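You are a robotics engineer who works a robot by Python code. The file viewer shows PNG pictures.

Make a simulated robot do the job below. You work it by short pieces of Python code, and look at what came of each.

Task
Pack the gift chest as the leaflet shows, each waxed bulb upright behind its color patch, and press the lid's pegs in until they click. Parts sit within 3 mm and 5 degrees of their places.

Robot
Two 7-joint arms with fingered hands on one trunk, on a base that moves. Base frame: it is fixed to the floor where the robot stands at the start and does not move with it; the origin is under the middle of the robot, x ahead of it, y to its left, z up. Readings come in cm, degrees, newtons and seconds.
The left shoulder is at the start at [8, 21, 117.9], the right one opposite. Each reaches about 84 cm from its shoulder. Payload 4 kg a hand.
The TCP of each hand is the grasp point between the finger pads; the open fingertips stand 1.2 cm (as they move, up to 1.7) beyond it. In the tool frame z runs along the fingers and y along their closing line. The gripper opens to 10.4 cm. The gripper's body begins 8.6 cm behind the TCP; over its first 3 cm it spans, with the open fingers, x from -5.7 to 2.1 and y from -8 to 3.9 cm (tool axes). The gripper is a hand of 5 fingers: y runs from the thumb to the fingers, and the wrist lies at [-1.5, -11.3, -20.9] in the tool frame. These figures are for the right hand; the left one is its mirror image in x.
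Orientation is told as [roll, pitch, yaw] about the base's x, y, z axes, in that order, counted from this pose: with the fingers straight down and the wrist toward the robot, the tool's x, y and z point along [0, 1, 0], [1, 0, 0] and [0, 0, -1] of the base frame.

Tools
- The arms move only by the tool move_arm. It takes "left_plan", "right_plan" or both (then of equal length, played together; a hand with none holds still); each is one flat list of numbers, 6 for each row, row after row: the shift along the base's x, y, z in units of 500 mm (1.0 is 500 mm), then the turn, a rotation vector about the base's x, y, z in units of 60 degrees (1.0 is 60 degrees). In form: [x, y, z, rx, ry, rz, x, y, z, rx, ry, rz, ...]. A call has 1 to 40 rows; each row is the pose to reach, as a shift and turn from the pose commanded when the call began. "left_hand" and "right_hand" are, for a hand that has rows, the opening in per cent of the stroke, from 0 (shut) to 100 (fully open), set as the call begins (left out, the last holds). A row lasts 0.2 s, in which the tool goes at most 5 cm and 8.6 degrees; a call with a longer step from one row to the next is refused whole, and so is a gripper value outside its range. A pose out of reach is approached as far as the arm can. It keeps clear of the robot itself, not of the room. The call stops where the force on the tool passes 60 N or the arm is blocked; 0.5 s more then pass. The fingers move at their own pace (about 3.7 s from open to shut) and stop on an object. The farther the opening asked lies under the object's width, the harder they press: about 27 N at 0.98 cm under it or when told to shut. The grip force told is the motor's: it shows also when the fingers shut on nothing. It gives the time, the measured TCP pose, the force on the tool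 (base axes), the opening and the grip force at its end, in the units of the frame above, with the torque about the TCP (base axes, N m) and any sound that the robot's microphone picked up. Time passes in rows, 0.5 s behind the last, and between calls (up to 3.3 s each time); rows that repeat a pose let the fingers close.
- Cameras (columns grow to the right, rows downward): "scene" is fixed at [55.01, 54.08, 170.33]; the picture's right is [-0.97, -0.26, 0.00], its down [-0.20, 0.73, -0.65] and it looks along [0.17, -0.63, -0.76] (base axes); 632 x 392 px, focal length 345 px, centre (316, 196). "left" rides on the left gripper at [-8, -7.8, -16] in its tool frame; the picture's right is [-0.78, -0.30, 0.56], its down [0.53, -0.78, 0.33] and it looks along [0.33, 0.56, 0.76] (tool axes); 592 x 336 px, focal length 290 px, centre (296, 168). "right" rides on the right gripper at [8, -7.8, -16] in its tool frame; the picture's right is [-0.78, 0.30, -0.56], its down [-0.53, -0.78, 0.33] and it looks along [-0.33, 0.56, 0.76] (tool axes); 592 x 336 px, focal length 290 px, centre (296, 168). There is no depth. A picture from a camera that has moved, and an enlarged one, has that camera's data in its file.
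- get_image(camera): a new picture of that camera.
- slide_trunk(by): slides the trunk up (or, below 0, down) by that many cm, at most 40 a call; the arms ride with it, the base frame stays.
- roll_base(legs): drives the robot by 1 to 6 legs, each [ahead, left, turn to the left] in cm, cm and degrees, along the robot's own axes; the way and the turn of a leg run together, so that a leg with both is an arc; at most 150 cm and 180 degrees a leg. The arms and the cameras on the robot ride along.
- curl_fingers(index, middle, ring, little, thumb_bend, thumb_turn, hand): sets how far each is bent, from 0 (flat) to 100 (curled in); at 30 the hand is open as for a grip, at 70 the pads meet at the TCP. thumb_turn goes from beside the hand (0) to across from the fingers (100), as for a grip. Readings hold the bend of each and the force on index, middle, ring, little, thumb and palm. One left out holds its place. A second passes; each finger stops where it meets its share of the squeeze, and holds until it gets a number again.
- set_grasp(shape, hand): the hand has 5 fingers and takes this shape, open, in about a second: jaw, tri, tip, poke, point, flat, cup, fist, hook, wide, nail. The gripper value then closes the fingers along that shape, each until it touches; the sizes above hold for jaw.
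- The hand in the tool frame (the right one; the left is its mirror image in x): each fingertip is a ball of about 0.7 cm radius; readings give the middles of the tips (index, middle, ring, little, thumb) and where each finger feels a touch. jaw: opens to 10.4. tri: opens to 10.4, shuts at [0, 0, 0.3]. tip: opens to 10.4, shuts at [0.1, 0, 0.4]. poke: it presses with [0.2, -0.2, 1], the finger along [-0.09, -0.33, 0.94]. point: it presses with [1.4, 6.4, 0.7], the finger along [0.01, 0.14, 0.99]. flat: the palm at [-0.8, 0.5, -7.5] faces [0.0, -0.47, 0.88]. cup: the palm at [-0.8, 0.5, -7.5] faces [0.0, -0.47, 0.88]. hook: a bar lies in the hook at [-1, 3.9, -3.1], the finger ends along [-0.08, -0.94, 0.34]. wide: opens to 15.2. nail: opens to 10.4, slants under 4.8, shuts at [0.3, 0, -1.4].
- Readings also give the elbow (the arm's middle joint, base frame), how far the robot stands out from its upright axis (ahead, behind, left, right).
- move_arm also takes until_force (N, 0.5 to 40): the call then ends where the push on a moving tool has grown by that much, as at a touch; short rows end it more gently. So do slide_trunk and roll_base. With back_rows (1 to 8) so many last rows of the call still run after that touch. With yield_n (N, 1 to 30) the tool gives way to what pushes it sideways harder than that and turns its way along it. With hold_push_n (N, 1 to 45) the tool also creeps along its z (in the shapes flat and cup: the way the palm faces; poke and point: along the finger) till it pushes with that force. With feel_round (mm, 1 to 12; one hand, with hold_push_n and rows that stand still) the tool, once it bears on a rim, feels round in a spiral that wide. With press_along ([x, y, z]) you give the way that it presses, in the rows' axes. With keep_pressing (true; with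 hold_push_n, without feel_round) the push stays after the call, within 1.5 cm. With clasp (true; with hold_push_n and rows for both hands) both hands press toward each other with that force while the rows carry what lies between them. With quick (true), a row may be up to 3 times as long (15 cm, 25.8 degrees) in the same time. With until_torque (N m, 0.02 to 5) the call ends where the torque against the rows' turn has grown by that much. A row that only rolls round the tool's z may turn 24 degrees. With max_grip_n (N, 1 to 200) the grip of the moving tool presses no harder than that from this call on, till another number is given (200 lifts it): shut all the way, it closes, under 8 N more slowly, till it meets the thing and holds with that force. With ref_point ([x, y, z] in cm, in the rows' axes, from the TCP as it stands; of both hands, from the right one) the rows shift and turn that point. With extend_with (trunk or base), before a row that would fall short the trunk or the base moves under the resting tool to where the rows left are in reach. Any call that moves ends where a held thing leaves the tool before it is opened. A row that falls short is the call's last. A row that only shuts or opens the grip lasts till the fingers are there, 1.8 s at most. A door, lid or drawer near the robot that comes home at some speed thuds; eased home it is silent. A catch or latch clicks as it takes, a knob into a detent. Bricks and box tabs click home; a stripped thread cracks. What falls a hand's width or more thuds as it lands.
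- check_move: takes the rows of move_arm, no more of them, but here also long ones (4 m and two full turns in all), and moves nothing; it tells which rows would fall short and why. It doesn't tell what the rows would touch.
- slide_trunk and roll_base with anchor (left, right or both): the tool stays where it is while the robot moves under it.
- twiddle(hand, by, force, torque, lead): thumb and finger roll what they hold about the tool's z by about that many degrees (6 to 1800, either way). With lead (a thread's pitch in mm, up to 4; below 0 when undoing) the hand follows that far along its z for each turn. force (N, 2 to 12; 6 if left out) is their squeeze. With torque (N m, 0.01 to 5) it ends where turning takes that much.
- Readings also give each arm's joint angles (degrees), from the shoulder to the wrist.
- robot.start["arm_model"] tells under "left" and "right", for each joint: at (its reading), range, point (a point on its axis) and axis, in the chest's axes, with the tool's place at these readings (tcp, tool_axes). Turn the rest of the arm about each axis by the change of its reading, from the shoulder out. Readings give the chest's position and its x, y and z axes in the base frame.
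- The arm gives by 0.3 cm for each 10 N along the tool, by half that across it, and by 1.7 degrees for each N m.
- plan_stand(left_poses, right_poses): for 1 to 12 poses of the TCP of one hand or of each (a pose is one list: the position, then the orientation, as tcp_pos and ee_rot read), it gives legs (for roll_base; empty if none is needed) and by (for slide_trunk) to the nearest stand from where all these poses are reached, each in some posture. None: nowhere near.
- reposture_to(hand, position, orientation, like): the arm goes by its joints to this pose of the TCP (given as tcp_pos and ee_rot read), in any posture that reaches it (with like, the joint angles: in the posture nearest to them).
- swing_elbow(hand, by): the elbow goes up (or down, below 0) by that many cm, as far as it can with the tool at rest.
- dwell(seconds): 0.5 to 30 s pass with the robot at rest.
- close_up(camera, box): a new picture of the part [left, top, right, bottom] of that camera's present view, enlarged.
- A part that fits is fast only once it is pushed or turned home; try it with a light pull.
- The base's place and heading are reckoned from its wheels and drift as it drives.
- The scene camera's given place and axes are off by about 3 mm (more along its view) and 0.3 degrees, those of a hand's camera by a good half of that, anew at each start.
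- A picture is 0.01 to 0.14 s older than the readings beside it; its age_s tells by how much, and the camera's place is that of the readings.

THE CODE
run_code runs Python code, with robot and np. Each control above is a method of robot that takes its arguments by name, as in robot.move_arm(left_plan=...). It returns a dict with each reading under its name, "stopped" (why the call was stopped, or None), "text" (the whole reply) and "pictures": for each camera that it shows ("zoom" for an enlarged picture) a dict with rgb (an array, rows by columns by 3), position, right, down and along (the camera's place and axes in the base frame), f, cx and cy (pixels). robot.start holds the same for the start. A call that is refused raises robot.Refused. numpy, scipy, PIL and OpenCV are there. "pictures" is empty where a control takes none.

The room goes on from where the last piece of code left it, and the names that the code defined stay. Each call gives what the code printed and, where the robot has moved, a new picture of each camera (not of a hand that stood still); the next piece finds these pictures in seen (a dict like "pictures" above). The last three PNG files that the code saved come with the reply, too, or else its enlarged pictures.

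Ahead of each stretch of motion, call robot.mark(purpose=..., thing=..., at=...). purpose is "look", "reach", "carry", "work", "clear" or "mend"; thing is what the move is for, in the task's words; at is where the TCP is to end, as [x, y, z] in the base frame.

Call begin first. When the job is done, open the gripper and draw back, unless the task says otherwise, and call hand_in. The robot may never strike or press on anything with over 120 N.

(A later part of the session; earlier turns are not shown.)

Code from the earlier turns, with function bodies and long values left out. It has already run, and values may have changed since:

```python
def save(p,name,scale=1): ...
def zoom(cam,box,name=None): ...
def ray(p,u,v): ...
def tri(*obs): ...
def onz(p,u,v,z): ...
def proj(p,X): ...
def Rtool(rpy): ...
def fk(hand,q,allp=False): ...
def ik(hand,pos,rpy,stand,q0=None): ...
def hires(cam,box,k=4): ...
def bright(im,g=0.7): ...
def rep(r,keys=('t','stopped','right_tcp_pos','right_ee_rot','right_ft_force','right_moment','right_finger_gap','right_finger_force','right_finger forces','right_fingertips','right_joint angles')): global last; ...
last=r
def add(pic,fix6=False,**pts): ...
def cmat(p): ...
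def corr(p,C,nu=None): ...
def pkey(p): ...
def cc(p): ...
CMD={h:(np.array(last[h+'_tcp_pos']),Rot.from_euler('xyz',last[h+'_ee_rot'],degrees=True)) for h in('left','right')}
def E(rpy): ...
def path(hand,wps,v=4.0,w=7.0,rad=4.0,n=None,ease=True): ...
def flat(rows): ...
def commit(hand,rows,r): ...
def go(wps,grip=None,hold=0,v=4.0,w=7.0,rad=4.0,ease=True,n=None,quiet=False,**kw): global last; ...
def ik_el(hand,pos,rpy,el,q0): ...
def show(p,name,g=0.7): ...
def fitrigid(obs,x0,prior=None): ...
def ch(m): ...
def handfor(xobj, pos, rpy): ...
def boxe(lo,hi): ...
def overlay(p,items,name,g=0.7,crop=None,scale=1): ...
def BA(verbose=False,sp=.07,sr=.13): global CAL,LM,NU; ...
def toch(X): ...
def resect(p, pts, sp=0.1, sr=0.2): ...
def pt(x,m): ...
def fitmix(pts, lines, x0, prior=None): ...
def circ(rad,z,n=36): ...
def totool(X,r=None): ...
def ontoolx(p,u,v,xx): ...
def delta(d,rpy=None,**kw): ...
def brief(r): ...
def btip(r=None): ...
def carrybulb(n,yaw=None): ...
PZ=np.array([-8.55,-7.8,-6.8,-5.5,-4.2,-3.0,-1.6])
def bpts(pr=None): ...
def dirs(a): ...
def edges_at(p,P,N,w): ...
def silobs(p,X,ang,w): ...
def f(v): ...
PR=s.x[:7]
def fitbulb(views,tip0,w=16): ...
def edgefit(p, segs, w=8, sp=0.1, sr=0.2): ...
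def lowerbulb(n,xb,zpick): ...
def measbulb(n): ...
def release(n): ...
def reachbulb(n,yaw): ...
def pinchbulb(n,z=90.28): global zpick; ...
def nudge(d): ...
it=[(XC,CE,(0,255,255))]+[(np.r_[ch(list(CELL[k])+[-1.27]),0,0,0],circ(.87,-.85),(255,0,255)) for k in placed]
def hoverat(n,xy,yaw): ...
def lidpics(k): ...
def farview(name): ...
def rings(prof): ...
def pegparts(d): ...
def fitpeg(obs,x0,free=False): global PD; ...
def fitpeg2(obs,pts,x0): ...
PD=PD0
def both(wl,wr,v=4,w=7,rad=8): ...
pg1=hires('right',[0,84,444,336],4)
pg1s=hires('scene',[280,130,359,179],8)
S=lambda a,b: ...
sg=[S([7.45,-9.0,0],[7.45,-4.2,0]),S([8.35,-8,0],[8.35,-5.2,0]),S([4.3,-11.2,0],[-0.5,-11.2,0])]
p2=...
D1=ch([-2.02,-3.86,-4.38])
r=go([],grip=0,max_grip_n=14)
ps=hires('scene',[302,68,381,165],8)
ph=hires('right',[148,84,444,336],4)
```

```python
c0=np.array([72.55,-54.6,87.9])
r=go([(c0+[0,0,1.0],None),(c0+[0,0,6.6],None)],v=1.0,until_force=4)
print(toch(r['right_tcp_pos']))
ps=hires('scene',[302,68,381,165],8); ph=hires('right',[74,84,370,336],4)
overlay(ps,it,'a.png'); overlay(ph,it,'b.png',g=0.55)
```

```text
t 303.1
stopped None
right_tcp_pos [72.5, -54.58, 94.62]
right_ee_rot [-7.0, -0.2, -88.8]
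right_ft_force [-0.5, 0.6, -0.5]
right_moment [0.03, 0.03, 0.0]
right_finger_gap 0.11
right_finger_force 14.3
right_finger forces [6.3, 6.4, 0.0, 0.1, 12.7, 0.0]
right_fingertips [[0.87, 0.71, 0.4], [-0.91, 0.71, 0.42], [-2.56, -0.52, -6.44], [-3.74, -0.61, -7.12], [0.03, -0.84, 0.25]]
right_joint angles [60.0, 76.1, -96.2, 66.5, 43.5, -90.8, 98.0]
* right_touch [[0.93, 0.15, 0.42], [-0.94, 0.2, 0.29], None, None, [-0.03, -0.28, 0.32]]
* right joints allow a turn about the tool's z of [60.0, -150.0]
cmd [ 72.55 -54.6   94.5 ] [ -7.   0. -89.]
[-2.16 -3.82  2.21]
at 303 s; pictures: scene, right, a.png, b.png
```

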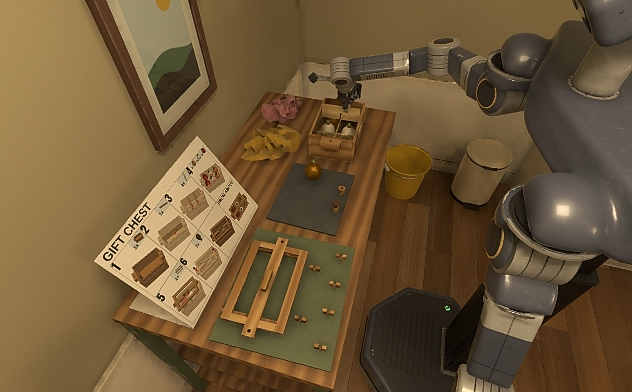

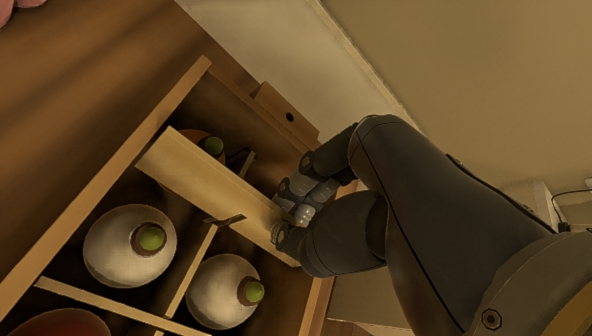

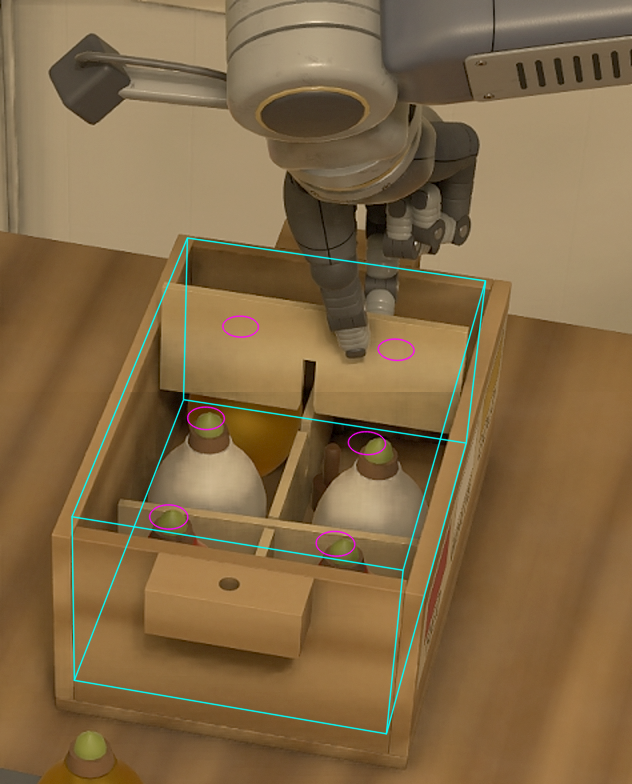

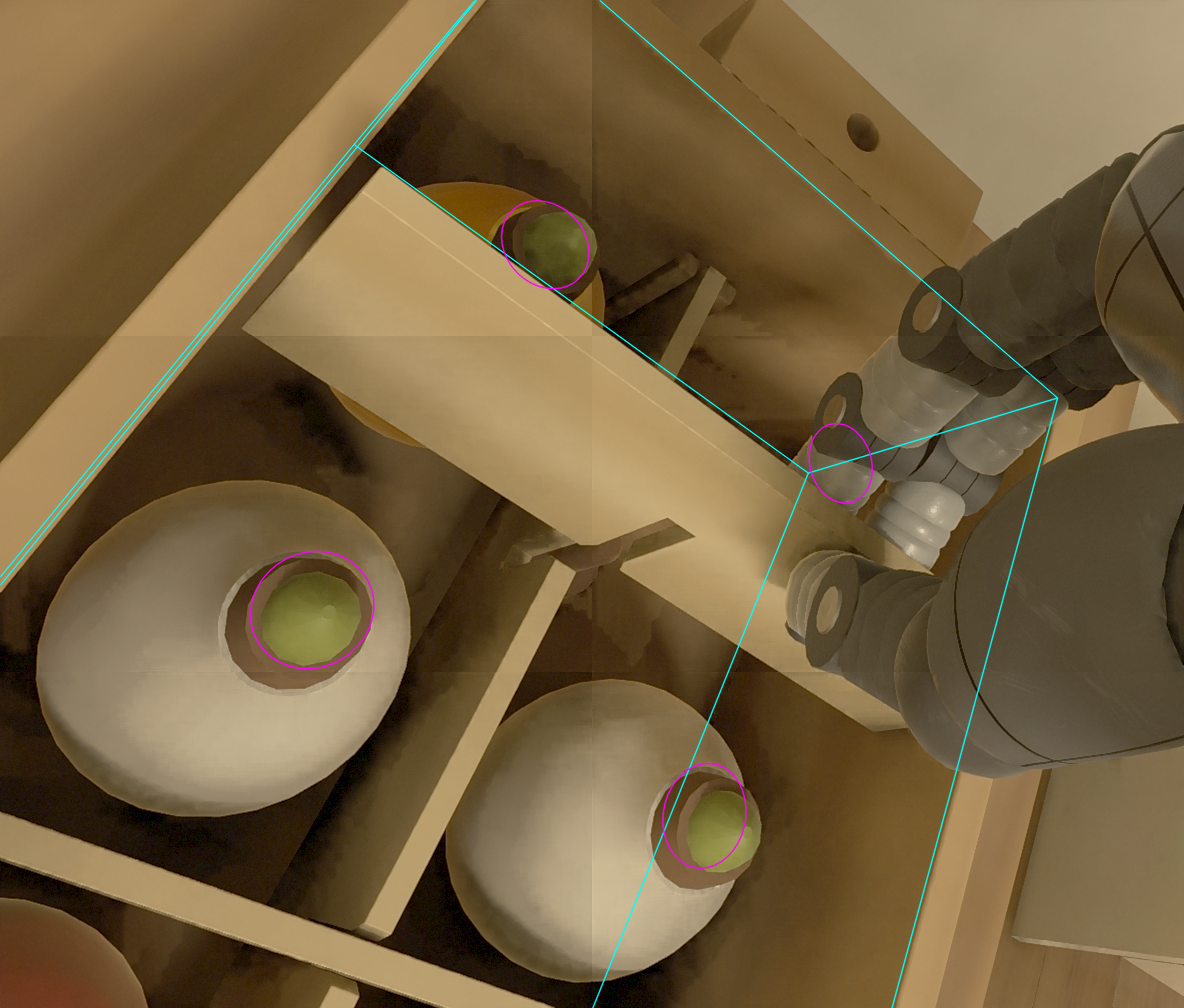

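```python
from scipy.optimize import least_squares
from scipy.spatial.transform import Rotation as Ro
def fitpose(obs,x0,pw=0.02):
    x0=np.array(x0,float)
    def f(x):
        R=Ro.from_euler('xyz',x[3:],degrees=True)
        o=[(np.array(proj(p,x[:3]+R.apply(m))).ravel()[:2]-uv)*w for p,m,uv,w in obs]
        return np.concatenate(o+[pw*(x-x0)])
    s=least_squares(f,x0); print('res',np.round(s.fun[:-6],1)); return s.x
obs=[(ph,(7.25,-.25,0),(381,168),1),(ph,(7.25,.25,0),(363,188),1),(ph,(7.25,.25,-5.6),(243,327),1),(ph,(-7.25,.25,-5.6),(876,731),1),
(ps,(7.25,.25,0),(162,289),1),(ps,(7.25,.25,-5.6),(161,390),1),(ps,(-7.25,.25,0),(466,333),1)]
xd=fitpose(obs,[74.6,-54.5,95,0,0,1]); print(xd,toch(xd[:3]))
DE=boxe([-7.25,-.25,-5.6],[7.25,.25,0])
overlay(ph,[(xd,DE,(0,255,0))],'b.png'); overlay(ps,[(xd,DE,(0,255,0))],'a.png')
print('peg tip scene',toch(onz(ps,332,447,92.41-5.8)))
hp,hr=handfor(xd,[61.5,6.2,88.7],[0,0,91.3])
print(hp, hr.as_euler('xyz',degrees=True) if hasattr(hr,'as_euler') else hr)
wps=[([72.55,-54.6,101],None),([66,-22,101],[-7,0,-42]),(hp+[0,0,10],hr),(hp+[0,0,2.6],hr)]
rows=path('right',wps,v=4,rad=3)
print(len(rows),robot.check_move(right_plan=flat(rows))['text'])
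pz=hires('scene',[290,245,369,294],8); show(pz,'c.png')
```

```text
res [ 0.6 -1.9 -1.9  2.3  5.   3.5 -6.  -0.5 -1.1 -3.7 -0.4 -1.8 -2.6 -5.8]
[ 74.51467932 -54.81366527  94.6433843    3.73557028   1.67836236
  -0.8636888 ] [-0.15 -4.08  2.23]
peg tip scene [-1.61 -4.13 -5.8 ]
[61.37402816  4.23400289 88.48748372] [-5.44414002 -3.78816855  3.1669695 ]
20 every row is in reach
right fingertips at the last pose, as now bent (base frame): [[62.0, 5.1, 90.7], [62.1, 3.3, 90.9], [60.5, 2.2, 97.8], [60.4, 1.1, 98.5], [60.5, 4.1, 90.8]]
at 303 s; pictures: scene, b.png, a.png, c.png
```

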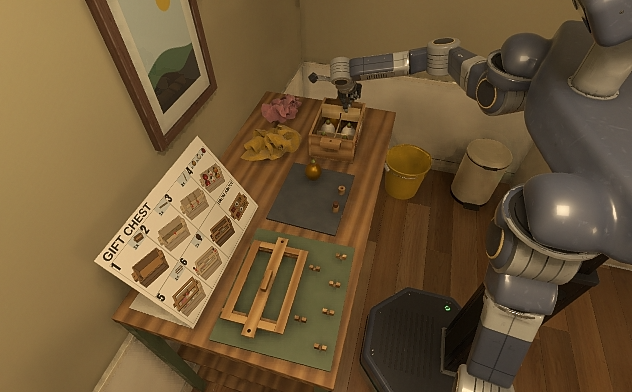

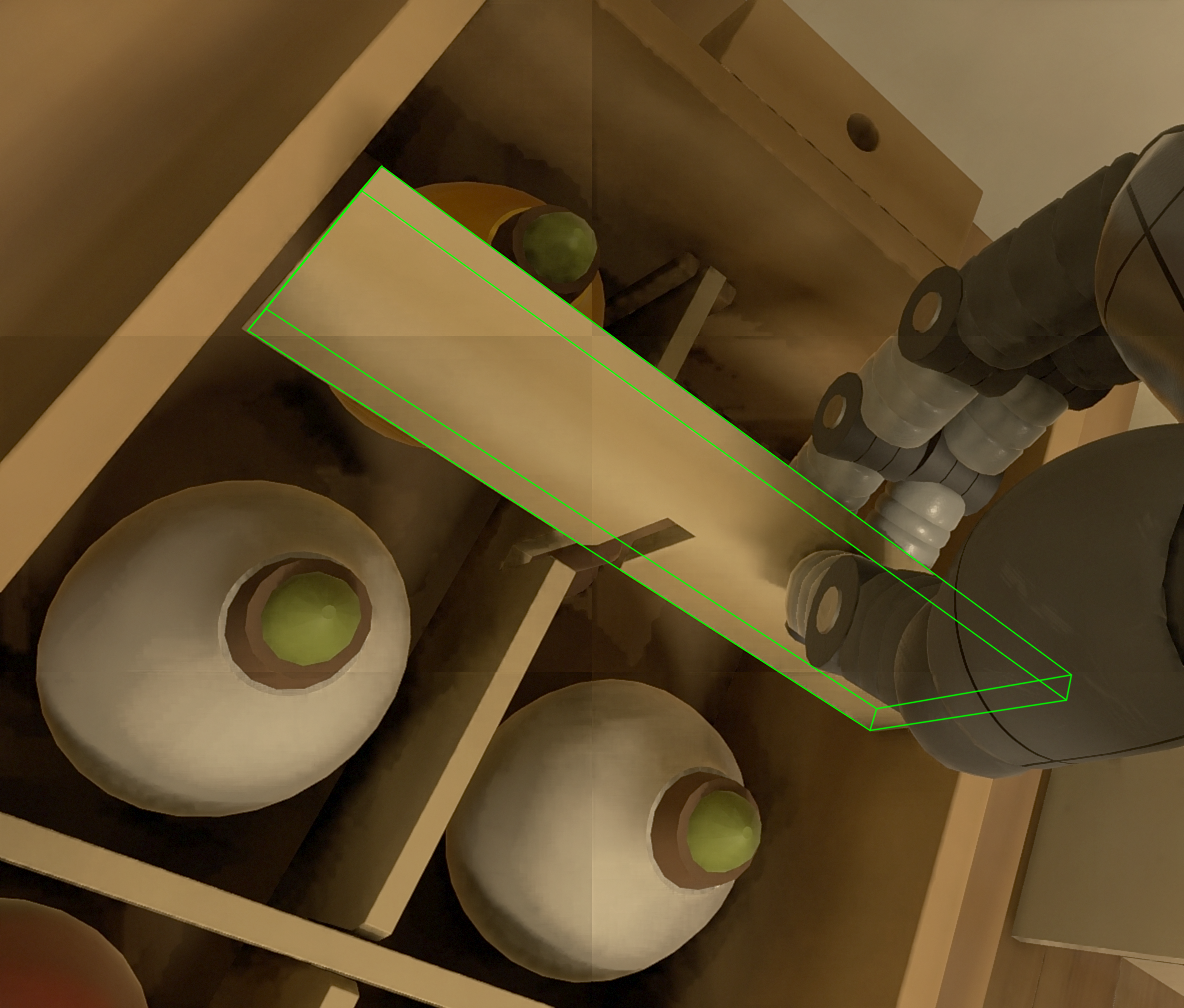

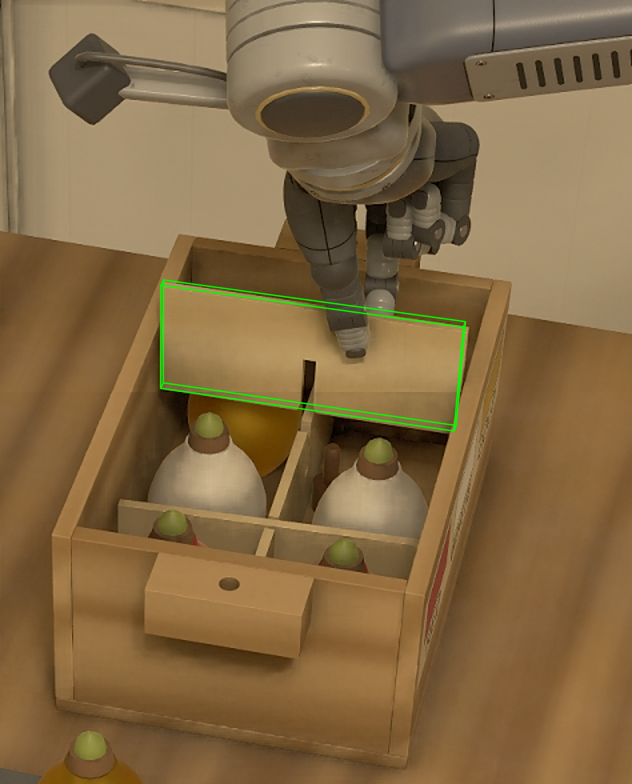

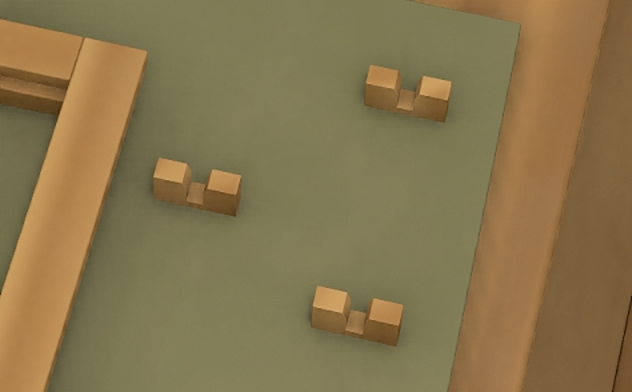

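```python
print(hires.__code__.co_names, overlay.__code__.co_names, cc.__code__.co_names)
H=lambda cam,box,k=4: cc(hires(cam,box,k))
ps=H('scene',[302,68,381,165],8); ph=H('right',[74,84,370,336],4)
obs=[(ph,(7.25,-.25,0),(381,168),1),(ph,(7.25,.25,0),(363,188),1),(ph,(7.25,.25,-5.6),(243,327),1),(ph,(-7.25,.25,-5.6),(876,731),1),
(ps,(7.25,.25,0),(162,289),1),(ps,(7.25,.25,-5.6),(161,390),1),(ps,(-7.25,.25,0),(466,333),1)]
xd=fitpose(obs,[74.6,-54.5,95,0,0,1]); print(xd,toch(xd[:3]))
overlay(ph,it+[(xd,DE,(0,255,0))],'b.png'); overlay(ps,it+[(xd,DE,(0,255,0))],'a.png')
print('peg tip scene',toch(onz(ps,332,447,92.41-5.8)))
print('gold1 tip',onz(cc(pg1),857,633,91.1),onz(cc(pg1s),266,238,91.1))
print('white1',toch(onz(ph,748,833,91.15)),toch(onz(ps,379,440,91.15)),'white2',toch(onz(ph,329,612,91.15)),toch(onz(ps,208,414,91.15)))
pzc=cc(pz)
for uv in [(406,100),(357,322)]: print(onz(pzc,*uv,83.05))
hp,hr=handfor(xd,[61.5,6.2,88.7],[0,0,91.3])
print(hp, hr.as_euler('xyz',degrees=True) if hasattr(hr,'as_euler') else hr)
```

```text
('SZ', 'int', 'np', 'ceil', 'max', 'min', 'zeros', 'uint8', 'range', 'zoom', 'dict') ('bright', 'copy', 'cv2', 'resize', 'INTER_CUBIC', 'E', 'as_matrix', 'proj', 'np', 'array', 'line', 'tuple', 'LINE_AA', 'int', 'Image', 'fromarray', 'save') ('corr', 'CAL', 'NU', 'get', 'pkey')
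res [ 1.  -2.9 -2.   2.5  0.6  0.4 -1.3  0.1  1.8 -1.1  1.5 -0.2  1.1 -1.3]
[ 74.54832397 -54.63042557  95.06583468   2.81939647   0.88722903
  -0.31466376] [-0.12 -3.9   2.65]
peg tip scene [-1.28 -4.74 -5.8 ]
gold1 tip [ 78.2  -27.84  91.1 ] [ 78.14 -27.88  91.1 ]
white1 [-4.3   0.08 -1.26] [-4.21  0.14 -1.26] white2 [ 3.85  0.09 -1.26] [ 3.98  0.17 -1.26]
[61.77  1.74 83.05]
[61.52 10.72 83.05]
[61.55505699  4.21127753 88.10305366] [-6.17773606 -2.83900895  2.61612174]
at 303 s; pictures: b.png, a.png
```

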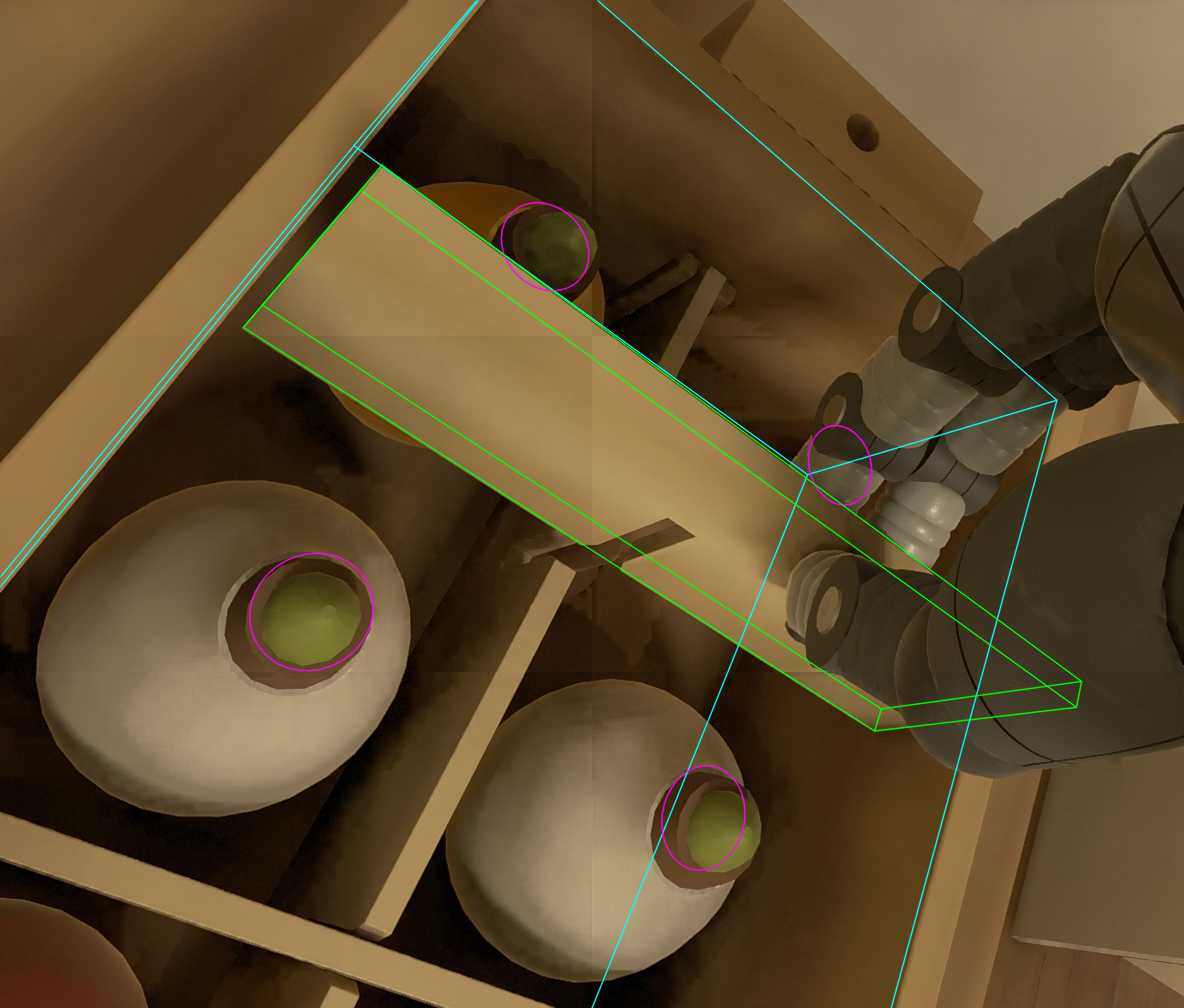

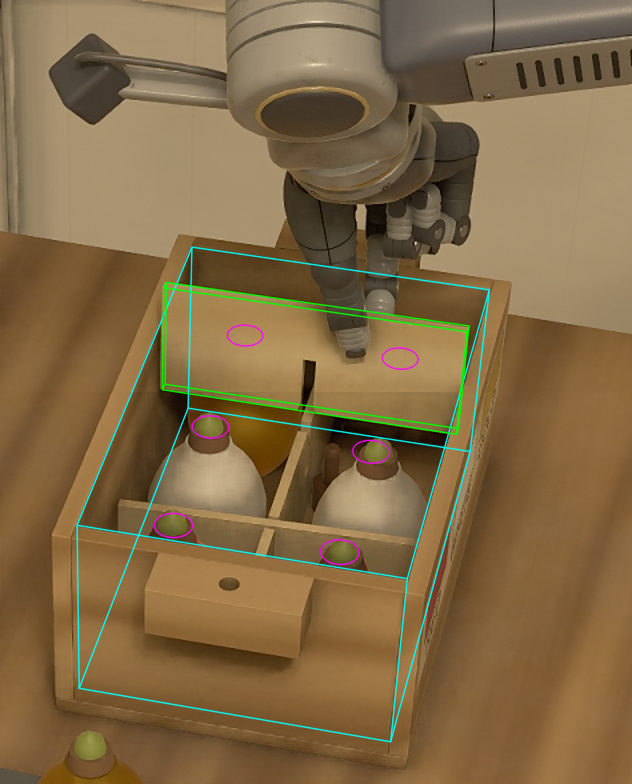

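```python
hp,hr=handfor(xd,[61.58,6.2,88.7],[0,0,91.4])
robot.mark(purpose="mend", thing="short divider", at=[float(x) for x in hp])
wps=[([72.6,-54.6,101.5],None),([66,-22,101],[-7,0,-42]),(hp+[0,0,10],hr),(hp+[0,0,2.0],hr)]
r=go(wps,v=3.6,rad=2.5)
ps=H('scene',[290,225,369,323],8); ph=H('right',[74,84,370,336],4)
show(ps,'a.png'); show(ph,'b.png')
```

```text
t 308.3
stopped None
right_tcp_pos [61.62, 4.13, 90.22]
right_ee_rot [-6.1, -2.7, 2.9]
right_ft_force [1.2, 0.5, -0.2]
right_moment [-0.02, -0.04, -0.01]
right_finger_gap 0.14
right_finger_force 13.6
right_finger forces [6.6, 6.5, 0.0, 0.0, 12.9, 0.0]
right_fingertips [[0.87, 0.71, 0.4], [-0.91, 0.71, 0.42], [-2.44, -0.32, -6.54], [-3.74, -0.61, -7.12], [0.03, -0.84, 0.25]]
right_joint angles [-6.7, 75.5, -114.7, 97.1, 35.5, -88.5, 113.4]
* right_touch [[0.93, 0.21, 0.28], [-0.91, 0.2, 0.41], None, None, [0.03, -0.27, 0.3]]
* right joints allow a turn about the tool's z of [90.0, -80.0]
cmd [61.64  4.21 90.1 ] [-6.18 -2.84  2.72]
at 308 s; pictures: scene, right, a.png, b.png
```

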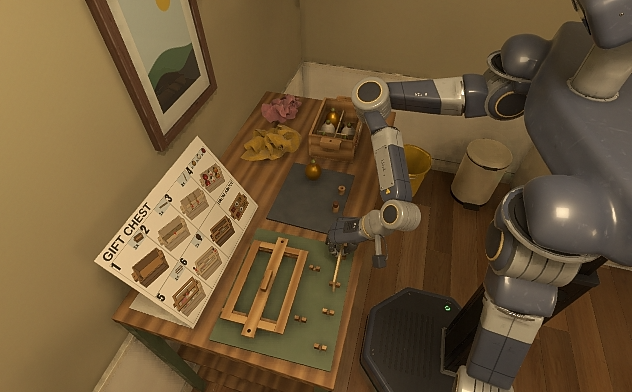

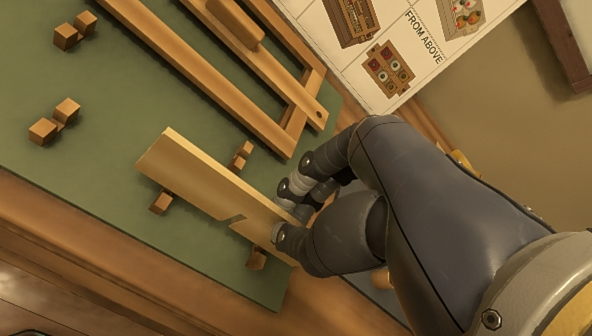

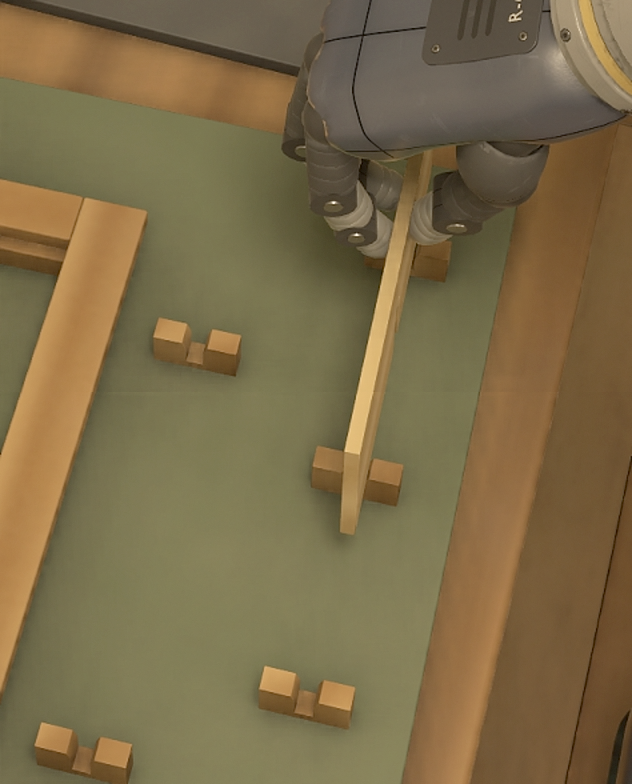

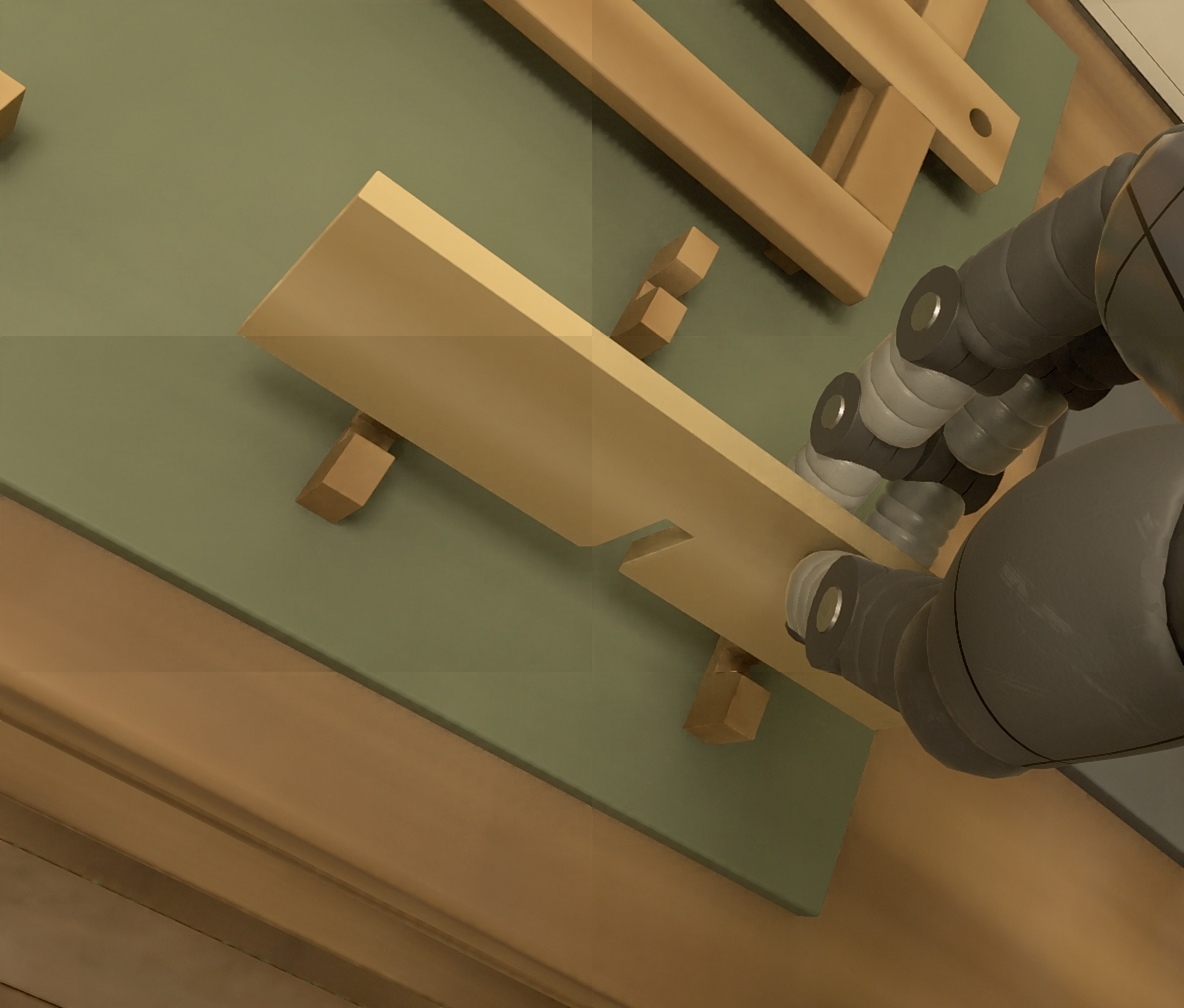

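```python
obs=[(ph,(7.25,-.25,0),(378,171),1),(ph,(7.25,.25,0),(358,194),1),(ph,(7.25,.25,-5.6),(239,332),1),(ph,(-7.25,.25,-5.6),(876,730),1),
(ps,(7.25,.25,0),(360,455),1),(ps,(7.25,-.25,0),(344,453),1),(ps,(7.25,.25,-5.6),(355,533),1),(ps,(7.25,-.25,-5.6),(340,532),1)]
xd=fitpose(obs,[61.6,6.2,90.8,0,0,91]); print(xd)
for m in [(4.5,0,-5.6),(-4.5,0,-5.6)]: print(pt(xd,m))
# holder block inner top corners
print('near blk',tri((ph,352,430),(pzc,367,317)),tri((ph,393,456),(pzc,371,298)))
print('far blk',tri((ph,741,672),(pzc,417,94)),tri((ph,770,690),(pzc,421,75)))
for uv in [(367,317),(371,298),(345,309),(349,291),(417,94),(421,75),(397,87),(401,70)]: print(uv,onz(pzc,*uv,84.3))
```

```text
res [ 0.6 -1.9 -0.2  0.8  2.   0.6 -0.6 -0.1  0.7  1.1  1.1 -0.2  0.5  2.5
  0.7  0.3]
[61.51794421  6.39496005 90.71077745  0.5865592   0.16243906 91.76671636]
[61.3223975  10.87516727 85.09833548]
[61.59986757  1.87948167 85.12385132]
near blk (array([61.06, 11.16, 84.31]), [0.11, 0.11]) (array([61.12, 10.33, 84.11]), [0.08, 0.08])
far blk (array([61.36,  1.98, 83.96]), [0.04, 0.04]) (array([61.4 ,  1.15, 83.92]), [0.04, 0.04])
(367, 317) [61.14 11.07 84.3 ]
(371, 298) [61.17 10.36 84.3 ]
(345, 309) [61.93 10.98 84.3 ]
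(349, 291) [61.95 10.3  84.3 ]
(417, 94) [61.35  2.15 84.3 ]
(421, 75) [61.37  1.34 84.3 ]
(397, 87) [62.1   2.05 84.3 ]
(401, 70) [62.12  1.32 84.3 ]
at 308 s; pictures: none, as the robot has not moved
```

```python
c=CMD['right'][0].copy(); Rn=Ro.from_euler('z',-0.45,degrees=True)*CMD['right'][1]
r=go([(c+[0.15,0,-0.3],Rn),(c+[0.15,0,-2.1],Rn)],v=0.5,rad=0.2,until_force=3,hold=1)
ps=H('scene',[290,225,369,323],8); ph=H('right',[74,84,370,336],4)
show(ps,'a.png'); show(ph,'b.png')
```

```text
t 310.1
stopped None
right_tcp_pos [61.84, 4.14, 88.22]
right_ee_rot [-6.4, -2.7, 2.3]
right_ft_force [-0.9, 0.2, 2.2]
right_moment [0.04, 0.02, 0.01]
right_finger_gap 0.0
right_finger_force 14.1
right_finger forces [7.1, 6.1, 0.0, 0.1, 13.5, 0.0]
right_fingertips [[0.84, 0.74, 0.37], [-0.91, 0.71, 0.42], [-2.44, -0.32, -6.54], [-3.74, -0.61, -7.12], [0.03, -0.84, 0.25]]
right_joint angles [-7.3, 72.9, -116.0, 94.2, 33.6, -87.1, 113.9]
* right_touch [[0.77, 0.17, 0.41], [-0.86, 0.28, 0.25], None, None, [-0.02, -0.36, 0.18]]
* right joints allow a turn about the tool's z of [90.0, -80.0]
cmd [61.79  4.21 88.  ] [-6.18 -2.84  2.27]
at 310 s; pictures: scene, right, a.png, b.png
```

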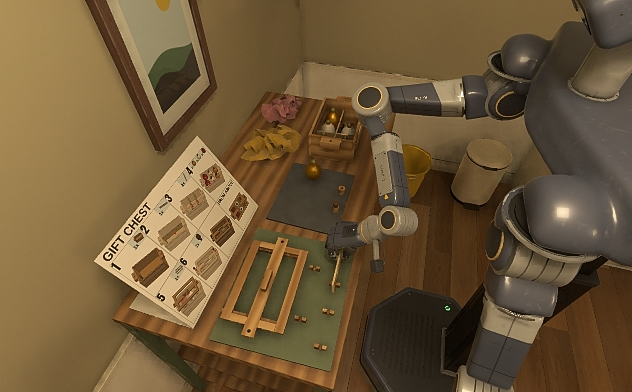

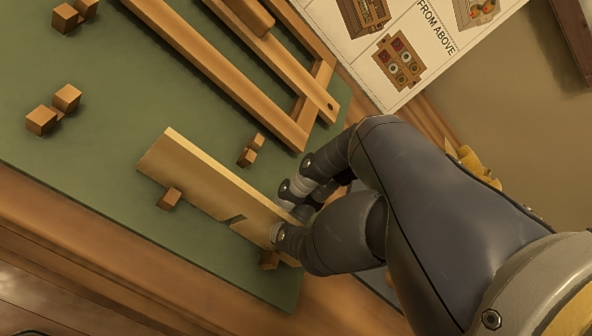

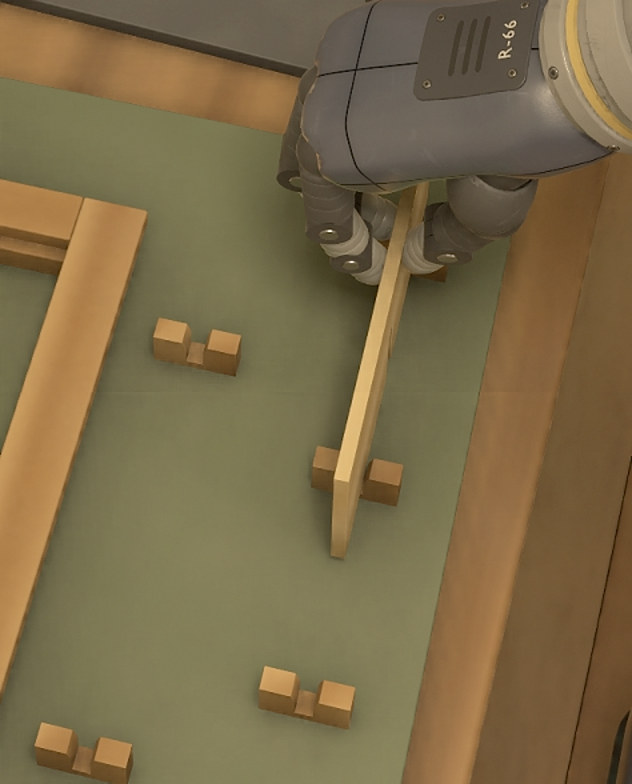

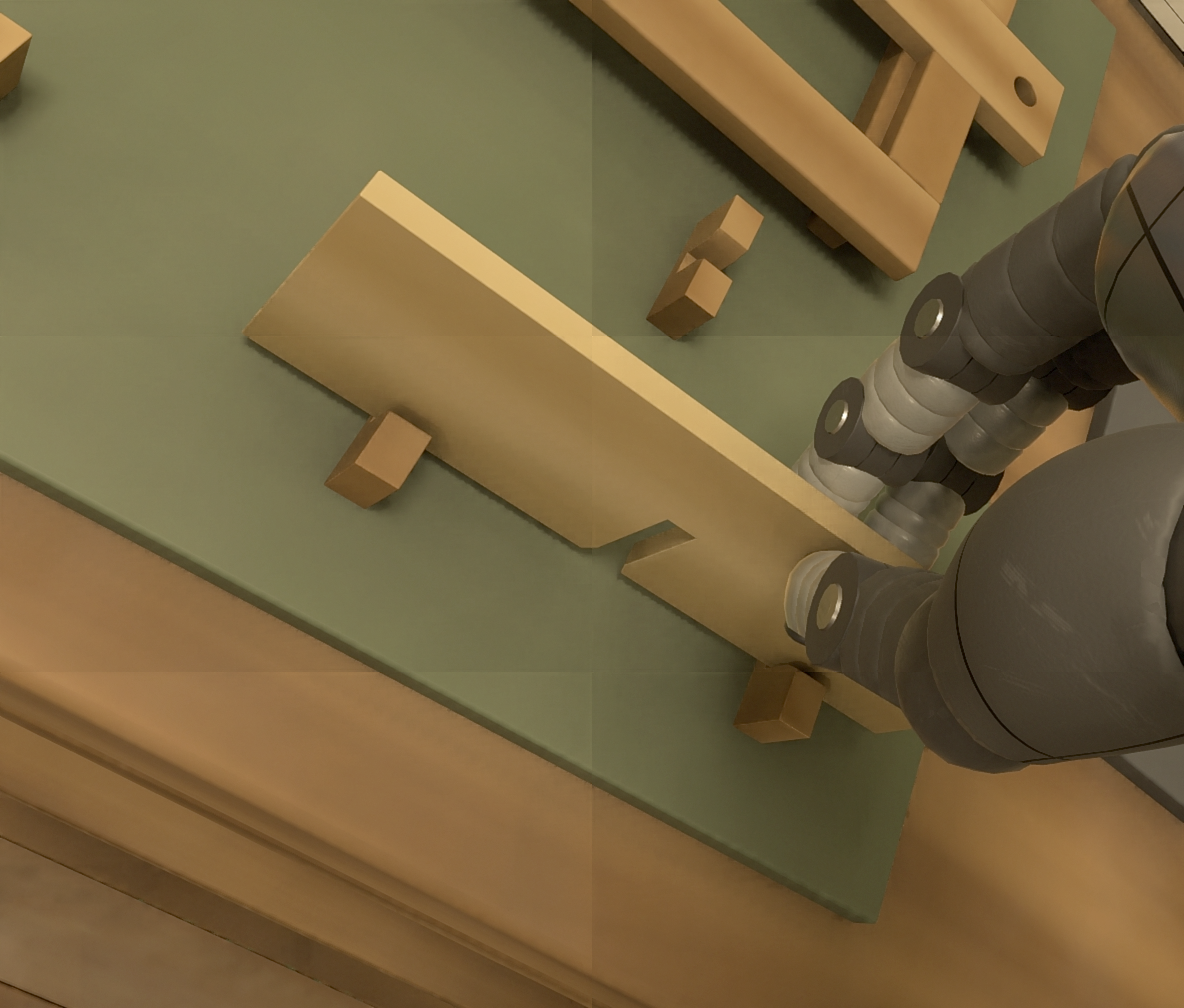

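```python
for nm,a,b in [('DIP',(351,265),(838,416)),('PIP',(329,233),(929,317)),('tIP',(447,257),(830,604))]:
    X,e=tri((ps,*a),(ph,*b)); print(nm,totool(X),e)
print(PD)
DIVG=(CMD['right'][0].copy(),CMD['right'][1]); DIVR=np.array(last['right_tcp_pos'])
r=go([],grip=20,quiet=True)
P0=ch([-1.5,-4.74,-6.2])
robot.mark(purpose="mend", thing="peg", at=[float(x) for x in P0])
r=go([(DIVG[0]+[0,0,3],None),([62.5,0,95],[-4,-2,-3])],v=3.5,rad=1.5,quiet=True)
pdv=H('right',[0,84,444,336],4); pdvs=H('scene',[290,225,369,323],8)
r=robot.set_grasp(shape='tip',hand='right')
wps=[([66,-22,102],[0,0,-42]),([P0[0],P0[1],101],[0,0,-89.2]),([P0[0],P0[1],92.5],None)]
r=go(wps,grip=20,v=4,rad=4)
ps=H('scene',[302,68,381,165],8); ph=H('right',[148,84,444,336],4)
overlay(ps,it,'a.png'); overlay(ph,it,'b.png',g=0.55); show(pdvs,'c.png')
```

```text
DIP [ 1.73  1.34 -0.93] [0.02, 0.02]
PIP [ 1.89  2.21 -3.31] [0.06, 0.06]
tIP [ 0.99 -1.77 -1.52] [0.05, 0.05]
[0.85780624 1.75212063 0.39270098 3.90345208]
t 319.2
stopped None
right_tcp_pos [73.29, -55.51, 92.54]
right_ee_rot [-0.3, -0.2, -89.4]
right_ft_force [0.4, -0.3, 0.8]
right_moment [0.02, 0.01, -0.03]
right_finger_gap 2.03
right_finger_force 0.1
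right_finger forces [0.1, 0.0, 0.0, 0.0, 0.0, 0.1]
right_fingertips [[0.07, 1.6, 0.42], [-0.89, -0.33, -4.68], [-2.49, -0.72, -5.52], [-3.53, -0.8, -6.07], [0.0, -1.77, 0.32]]
right_joint angles [61.4, 81.0, -108.0, 67.6, 50.7, -78.4, 107.6]
* right joints allow a turn about the tool's z of [60.0, -70.0]
cmd [ 73.18 -55.49  92.5 ] [  0.    0.  -89.2]
at 319 s; pictures: scene, right, a.png, b.png, c.png
```

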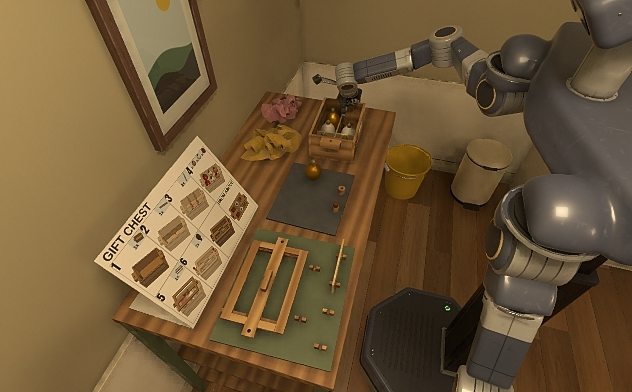

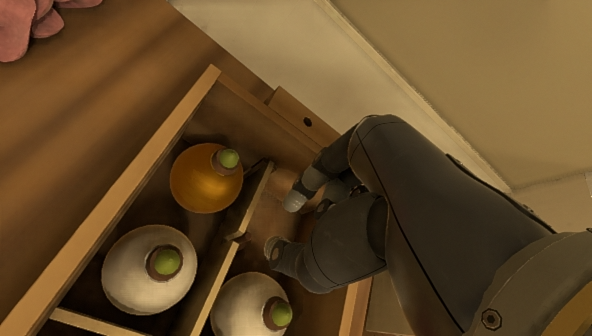

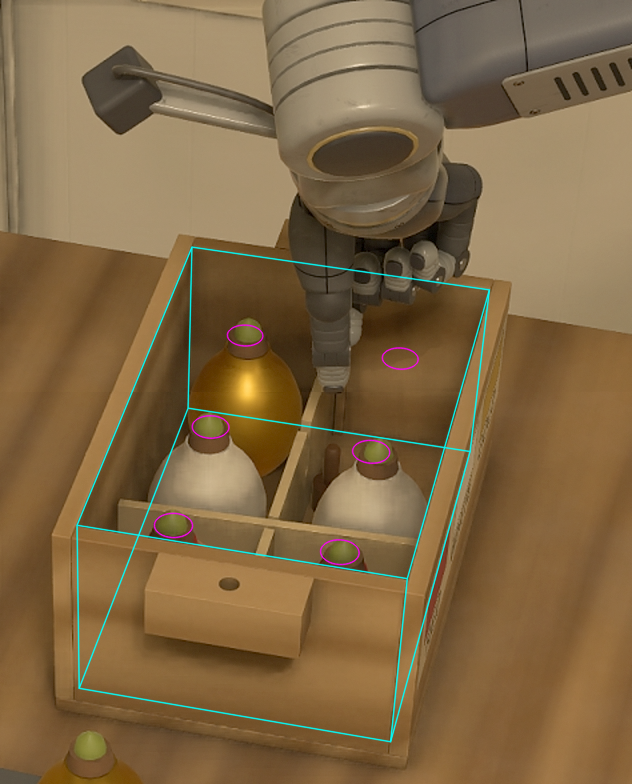

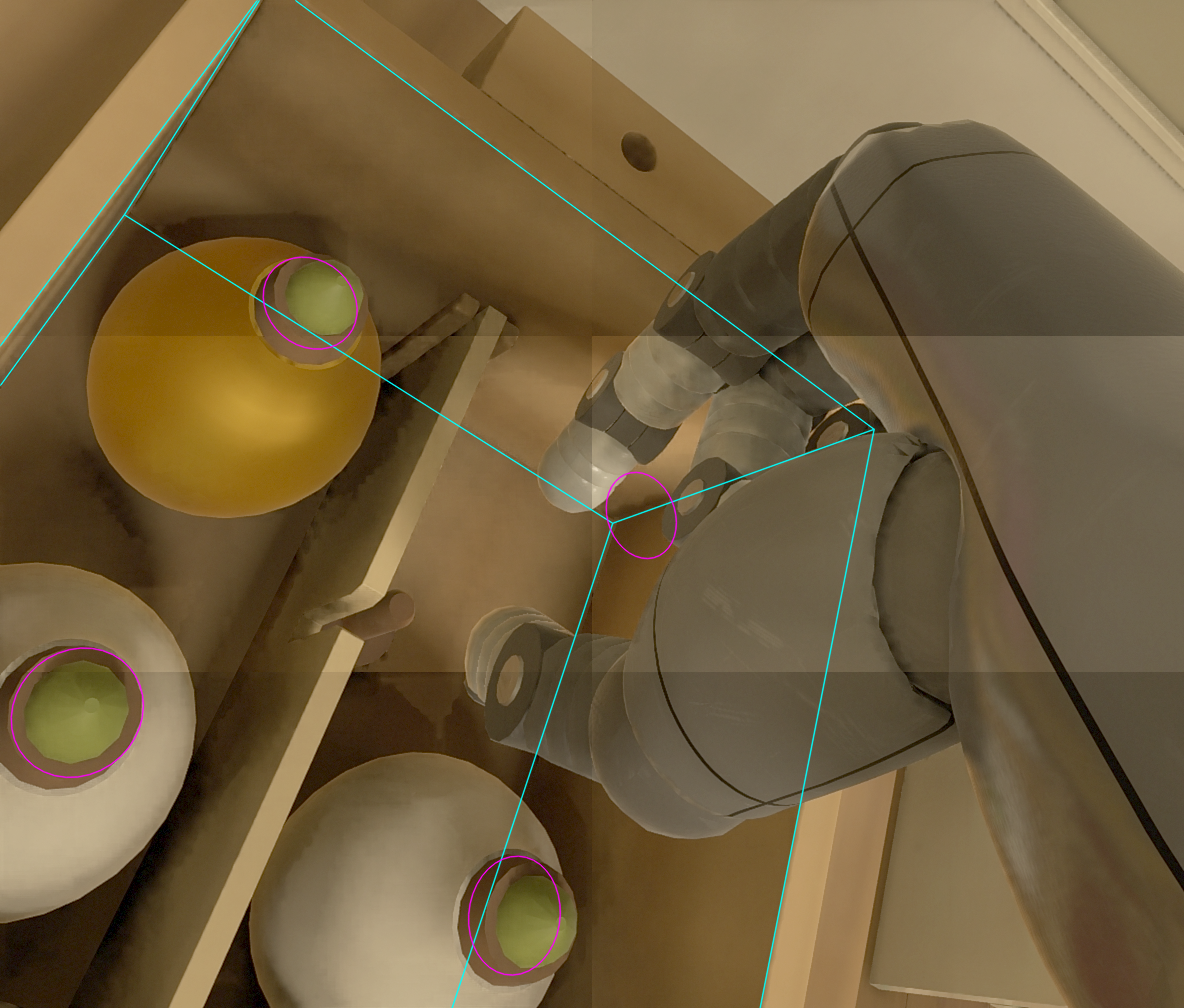

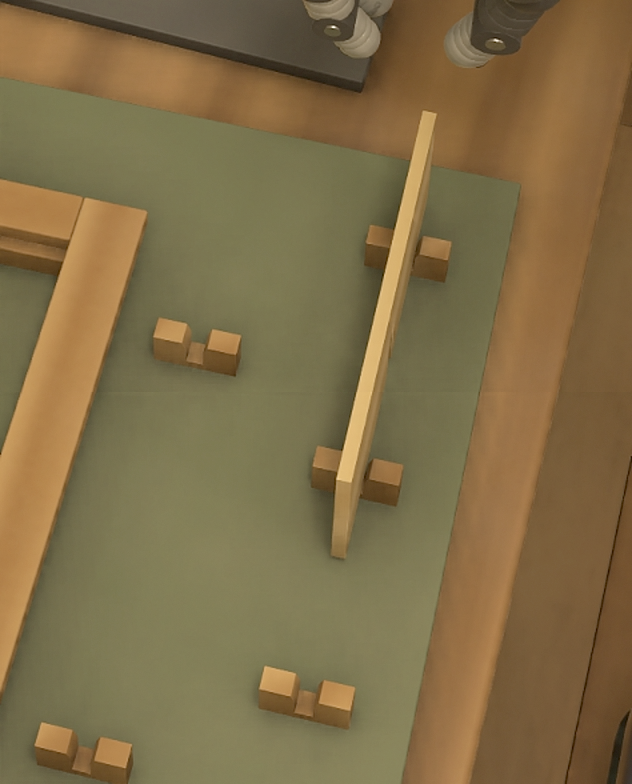

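```python
sg=[S([7.45,-10.5,0],[7.45,-4.2,0]),S([8.35,-10,0],[8.35,-5.6,0]),S([6.5,-11.2,0],[0,-11.2,0]),S([5,-12.08,0],[3.8,-12.08,0])]
ph2=edgefit(ph,sg)
X,e=tri((ph2,401,607),(ps,332,448)); print('peg tip',toch(X),e, toch(onz(ph2,401,607,92.41-5.8)))
print('long div -x face',[toch(onz(ph2,*uv,88.3)) for uv in [(505,316),(385,596),(363,642),(205,1005)]])
def ray(p,u,v):
    d=np.array(p['along'])+np.array(p['right'])*(u-p['cx'])/p['f']+np.array(p['down'])*(v-p['cy'])/p['f']
    return np.array(p['position']),d/np.linalg.norm(d)
def ontool(p,u,v,ax,val):
    o,d=ray(p,u,v); a=np.array(totool(o)); b=np.array(totool(o+100*d)); t=(val-a[ax])/(b[ax]-a[ax]); return np.round(a+t*(b-a),2)
pz=zoom('scene',[330,82,369.5,106.5]); pz['cam']='scene'; pz=cc(pz); show(pz,'a.png',g=0.6)
for lab,uv in [('MCP',(481,185)),('PIP',(469,255))]:
    print(lab,[ontool(ps,*uv,1,y) for y in (1.5,2.5,3.5)])
for lab,uv,z in [('iDIP',(599,382),-0.85),('iPIP',(681,290),-3.2),('tIP',(511,680),-1.5)]:
    print(lab,ontool(ph,*uv,2,z))
pz2=zoom('right',[222,222,272,250.4]); show(pz2,'b.png',g=0.45)
pz3=zoom('scene',[325,112,364.5,136.5]); show(pz3,'c.png',g=0.55)
```

```text
pose fix [-0.02  0.04  0.    0.1  -0.04  0.12] 53 median res 0.41
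peg tip [-1.28 -4.86 -5.93] [0.02, 0.02] [-1.26 -4.83 -5.8 ]
long div -x face [array([ -0.17, -11.04,  -4.11]), array([-0.27, -4.27, -4.11]), array([-0.24, -3.33, -4.11]), array([-0.29,  2.7 , -4.11])]
MCP [array([-5.63,  1.5 , -8.59]), array([-5.52,  2.5 , -7.96]), array([-5.42,  3.5 , -7.34])]
PIP [array([-5.42,  1.5 , -4.89]), array([-5.31,  2.5 , -4.23]), array([-5.2 ,  3.5 , -3.57])]
iDIP [ 0.9   2.76 -0.85]
iPIP [ 1.23  3.47 -3.2 ]
tIP [ 0.87 -2.67 -1.5 ]
at 319 s; pictures: a.png, b.png, c.png
```

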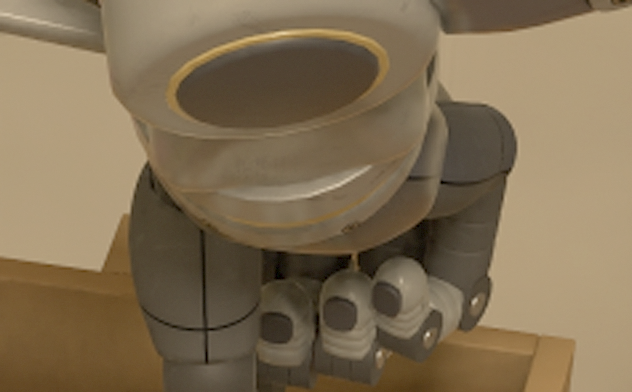

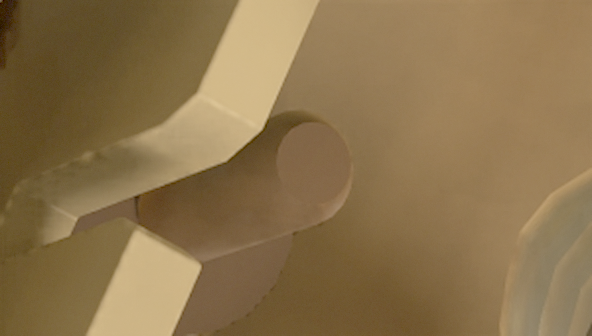

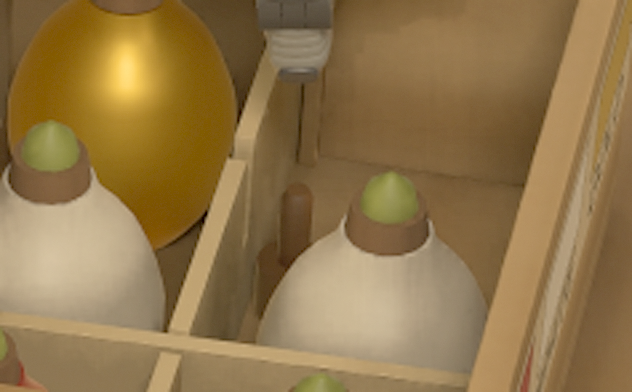

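```python
P1=ch([-1.38,-4.91,-6.28]); print(P1)
r=go([([P1[0],P1[1],90],[2.6,0,-90.1]),(P1,None)],grip=17,v=1.0,rad=1,until_force=3,hold=2)
print(toch(r['right_tcp_pos']))
ps=H('scene',[302,68,381,165],8); ph=H('right',[148,84,444,336],4)
overlay(ps,it,'a.png'); overlay(ph,it,'b.png',g=0.5)
pz=H('right',[250,186,324,270],8); show(pz,'c.png',g=0.45)
```

```text
[ 73.29839411 -55.65974332  86.13200199]
t 322.4
stopped None
right_tcp_pos [73.12, -55.62, 86.19]
right_ee_rot [2.7, 0.0, -89.9]
right_ft_force [-0.2, 0.4, -0.4]
right_moment [-0.03, 0.01, 0.01]
right_finger_gap 1.91
right_finger_force 0.0
right_finger forces [0.0, 0.2, 0.0, 0.1, 0.1, 0.1]
right_fingertips [[0.1, 1.59, 0.34], [-0.93, -0.38, -4.79], [-2.55, -0.8, -5.46], [-3.63, -0.84, -6.2], [-0.05, -1.77, 0.32]]
right_joint angles [60.6, 73.3, -111.2, 62.2, 44.2, -70.7, 112.7]
* left_mean force [0.09, -0.02, -0.14]
* right_mean force [0.31, -0.38, -0.35]
* right joints allow a turn about the tool's z of [60.0, -70.0]
cmd [ 73.3  -55.66  86.13] [  2.6   0.  -90.1]
[-1.56 -4.87 -6.22]
at 322 s; pictures: scene, right, a.png, b.png, c.png
```

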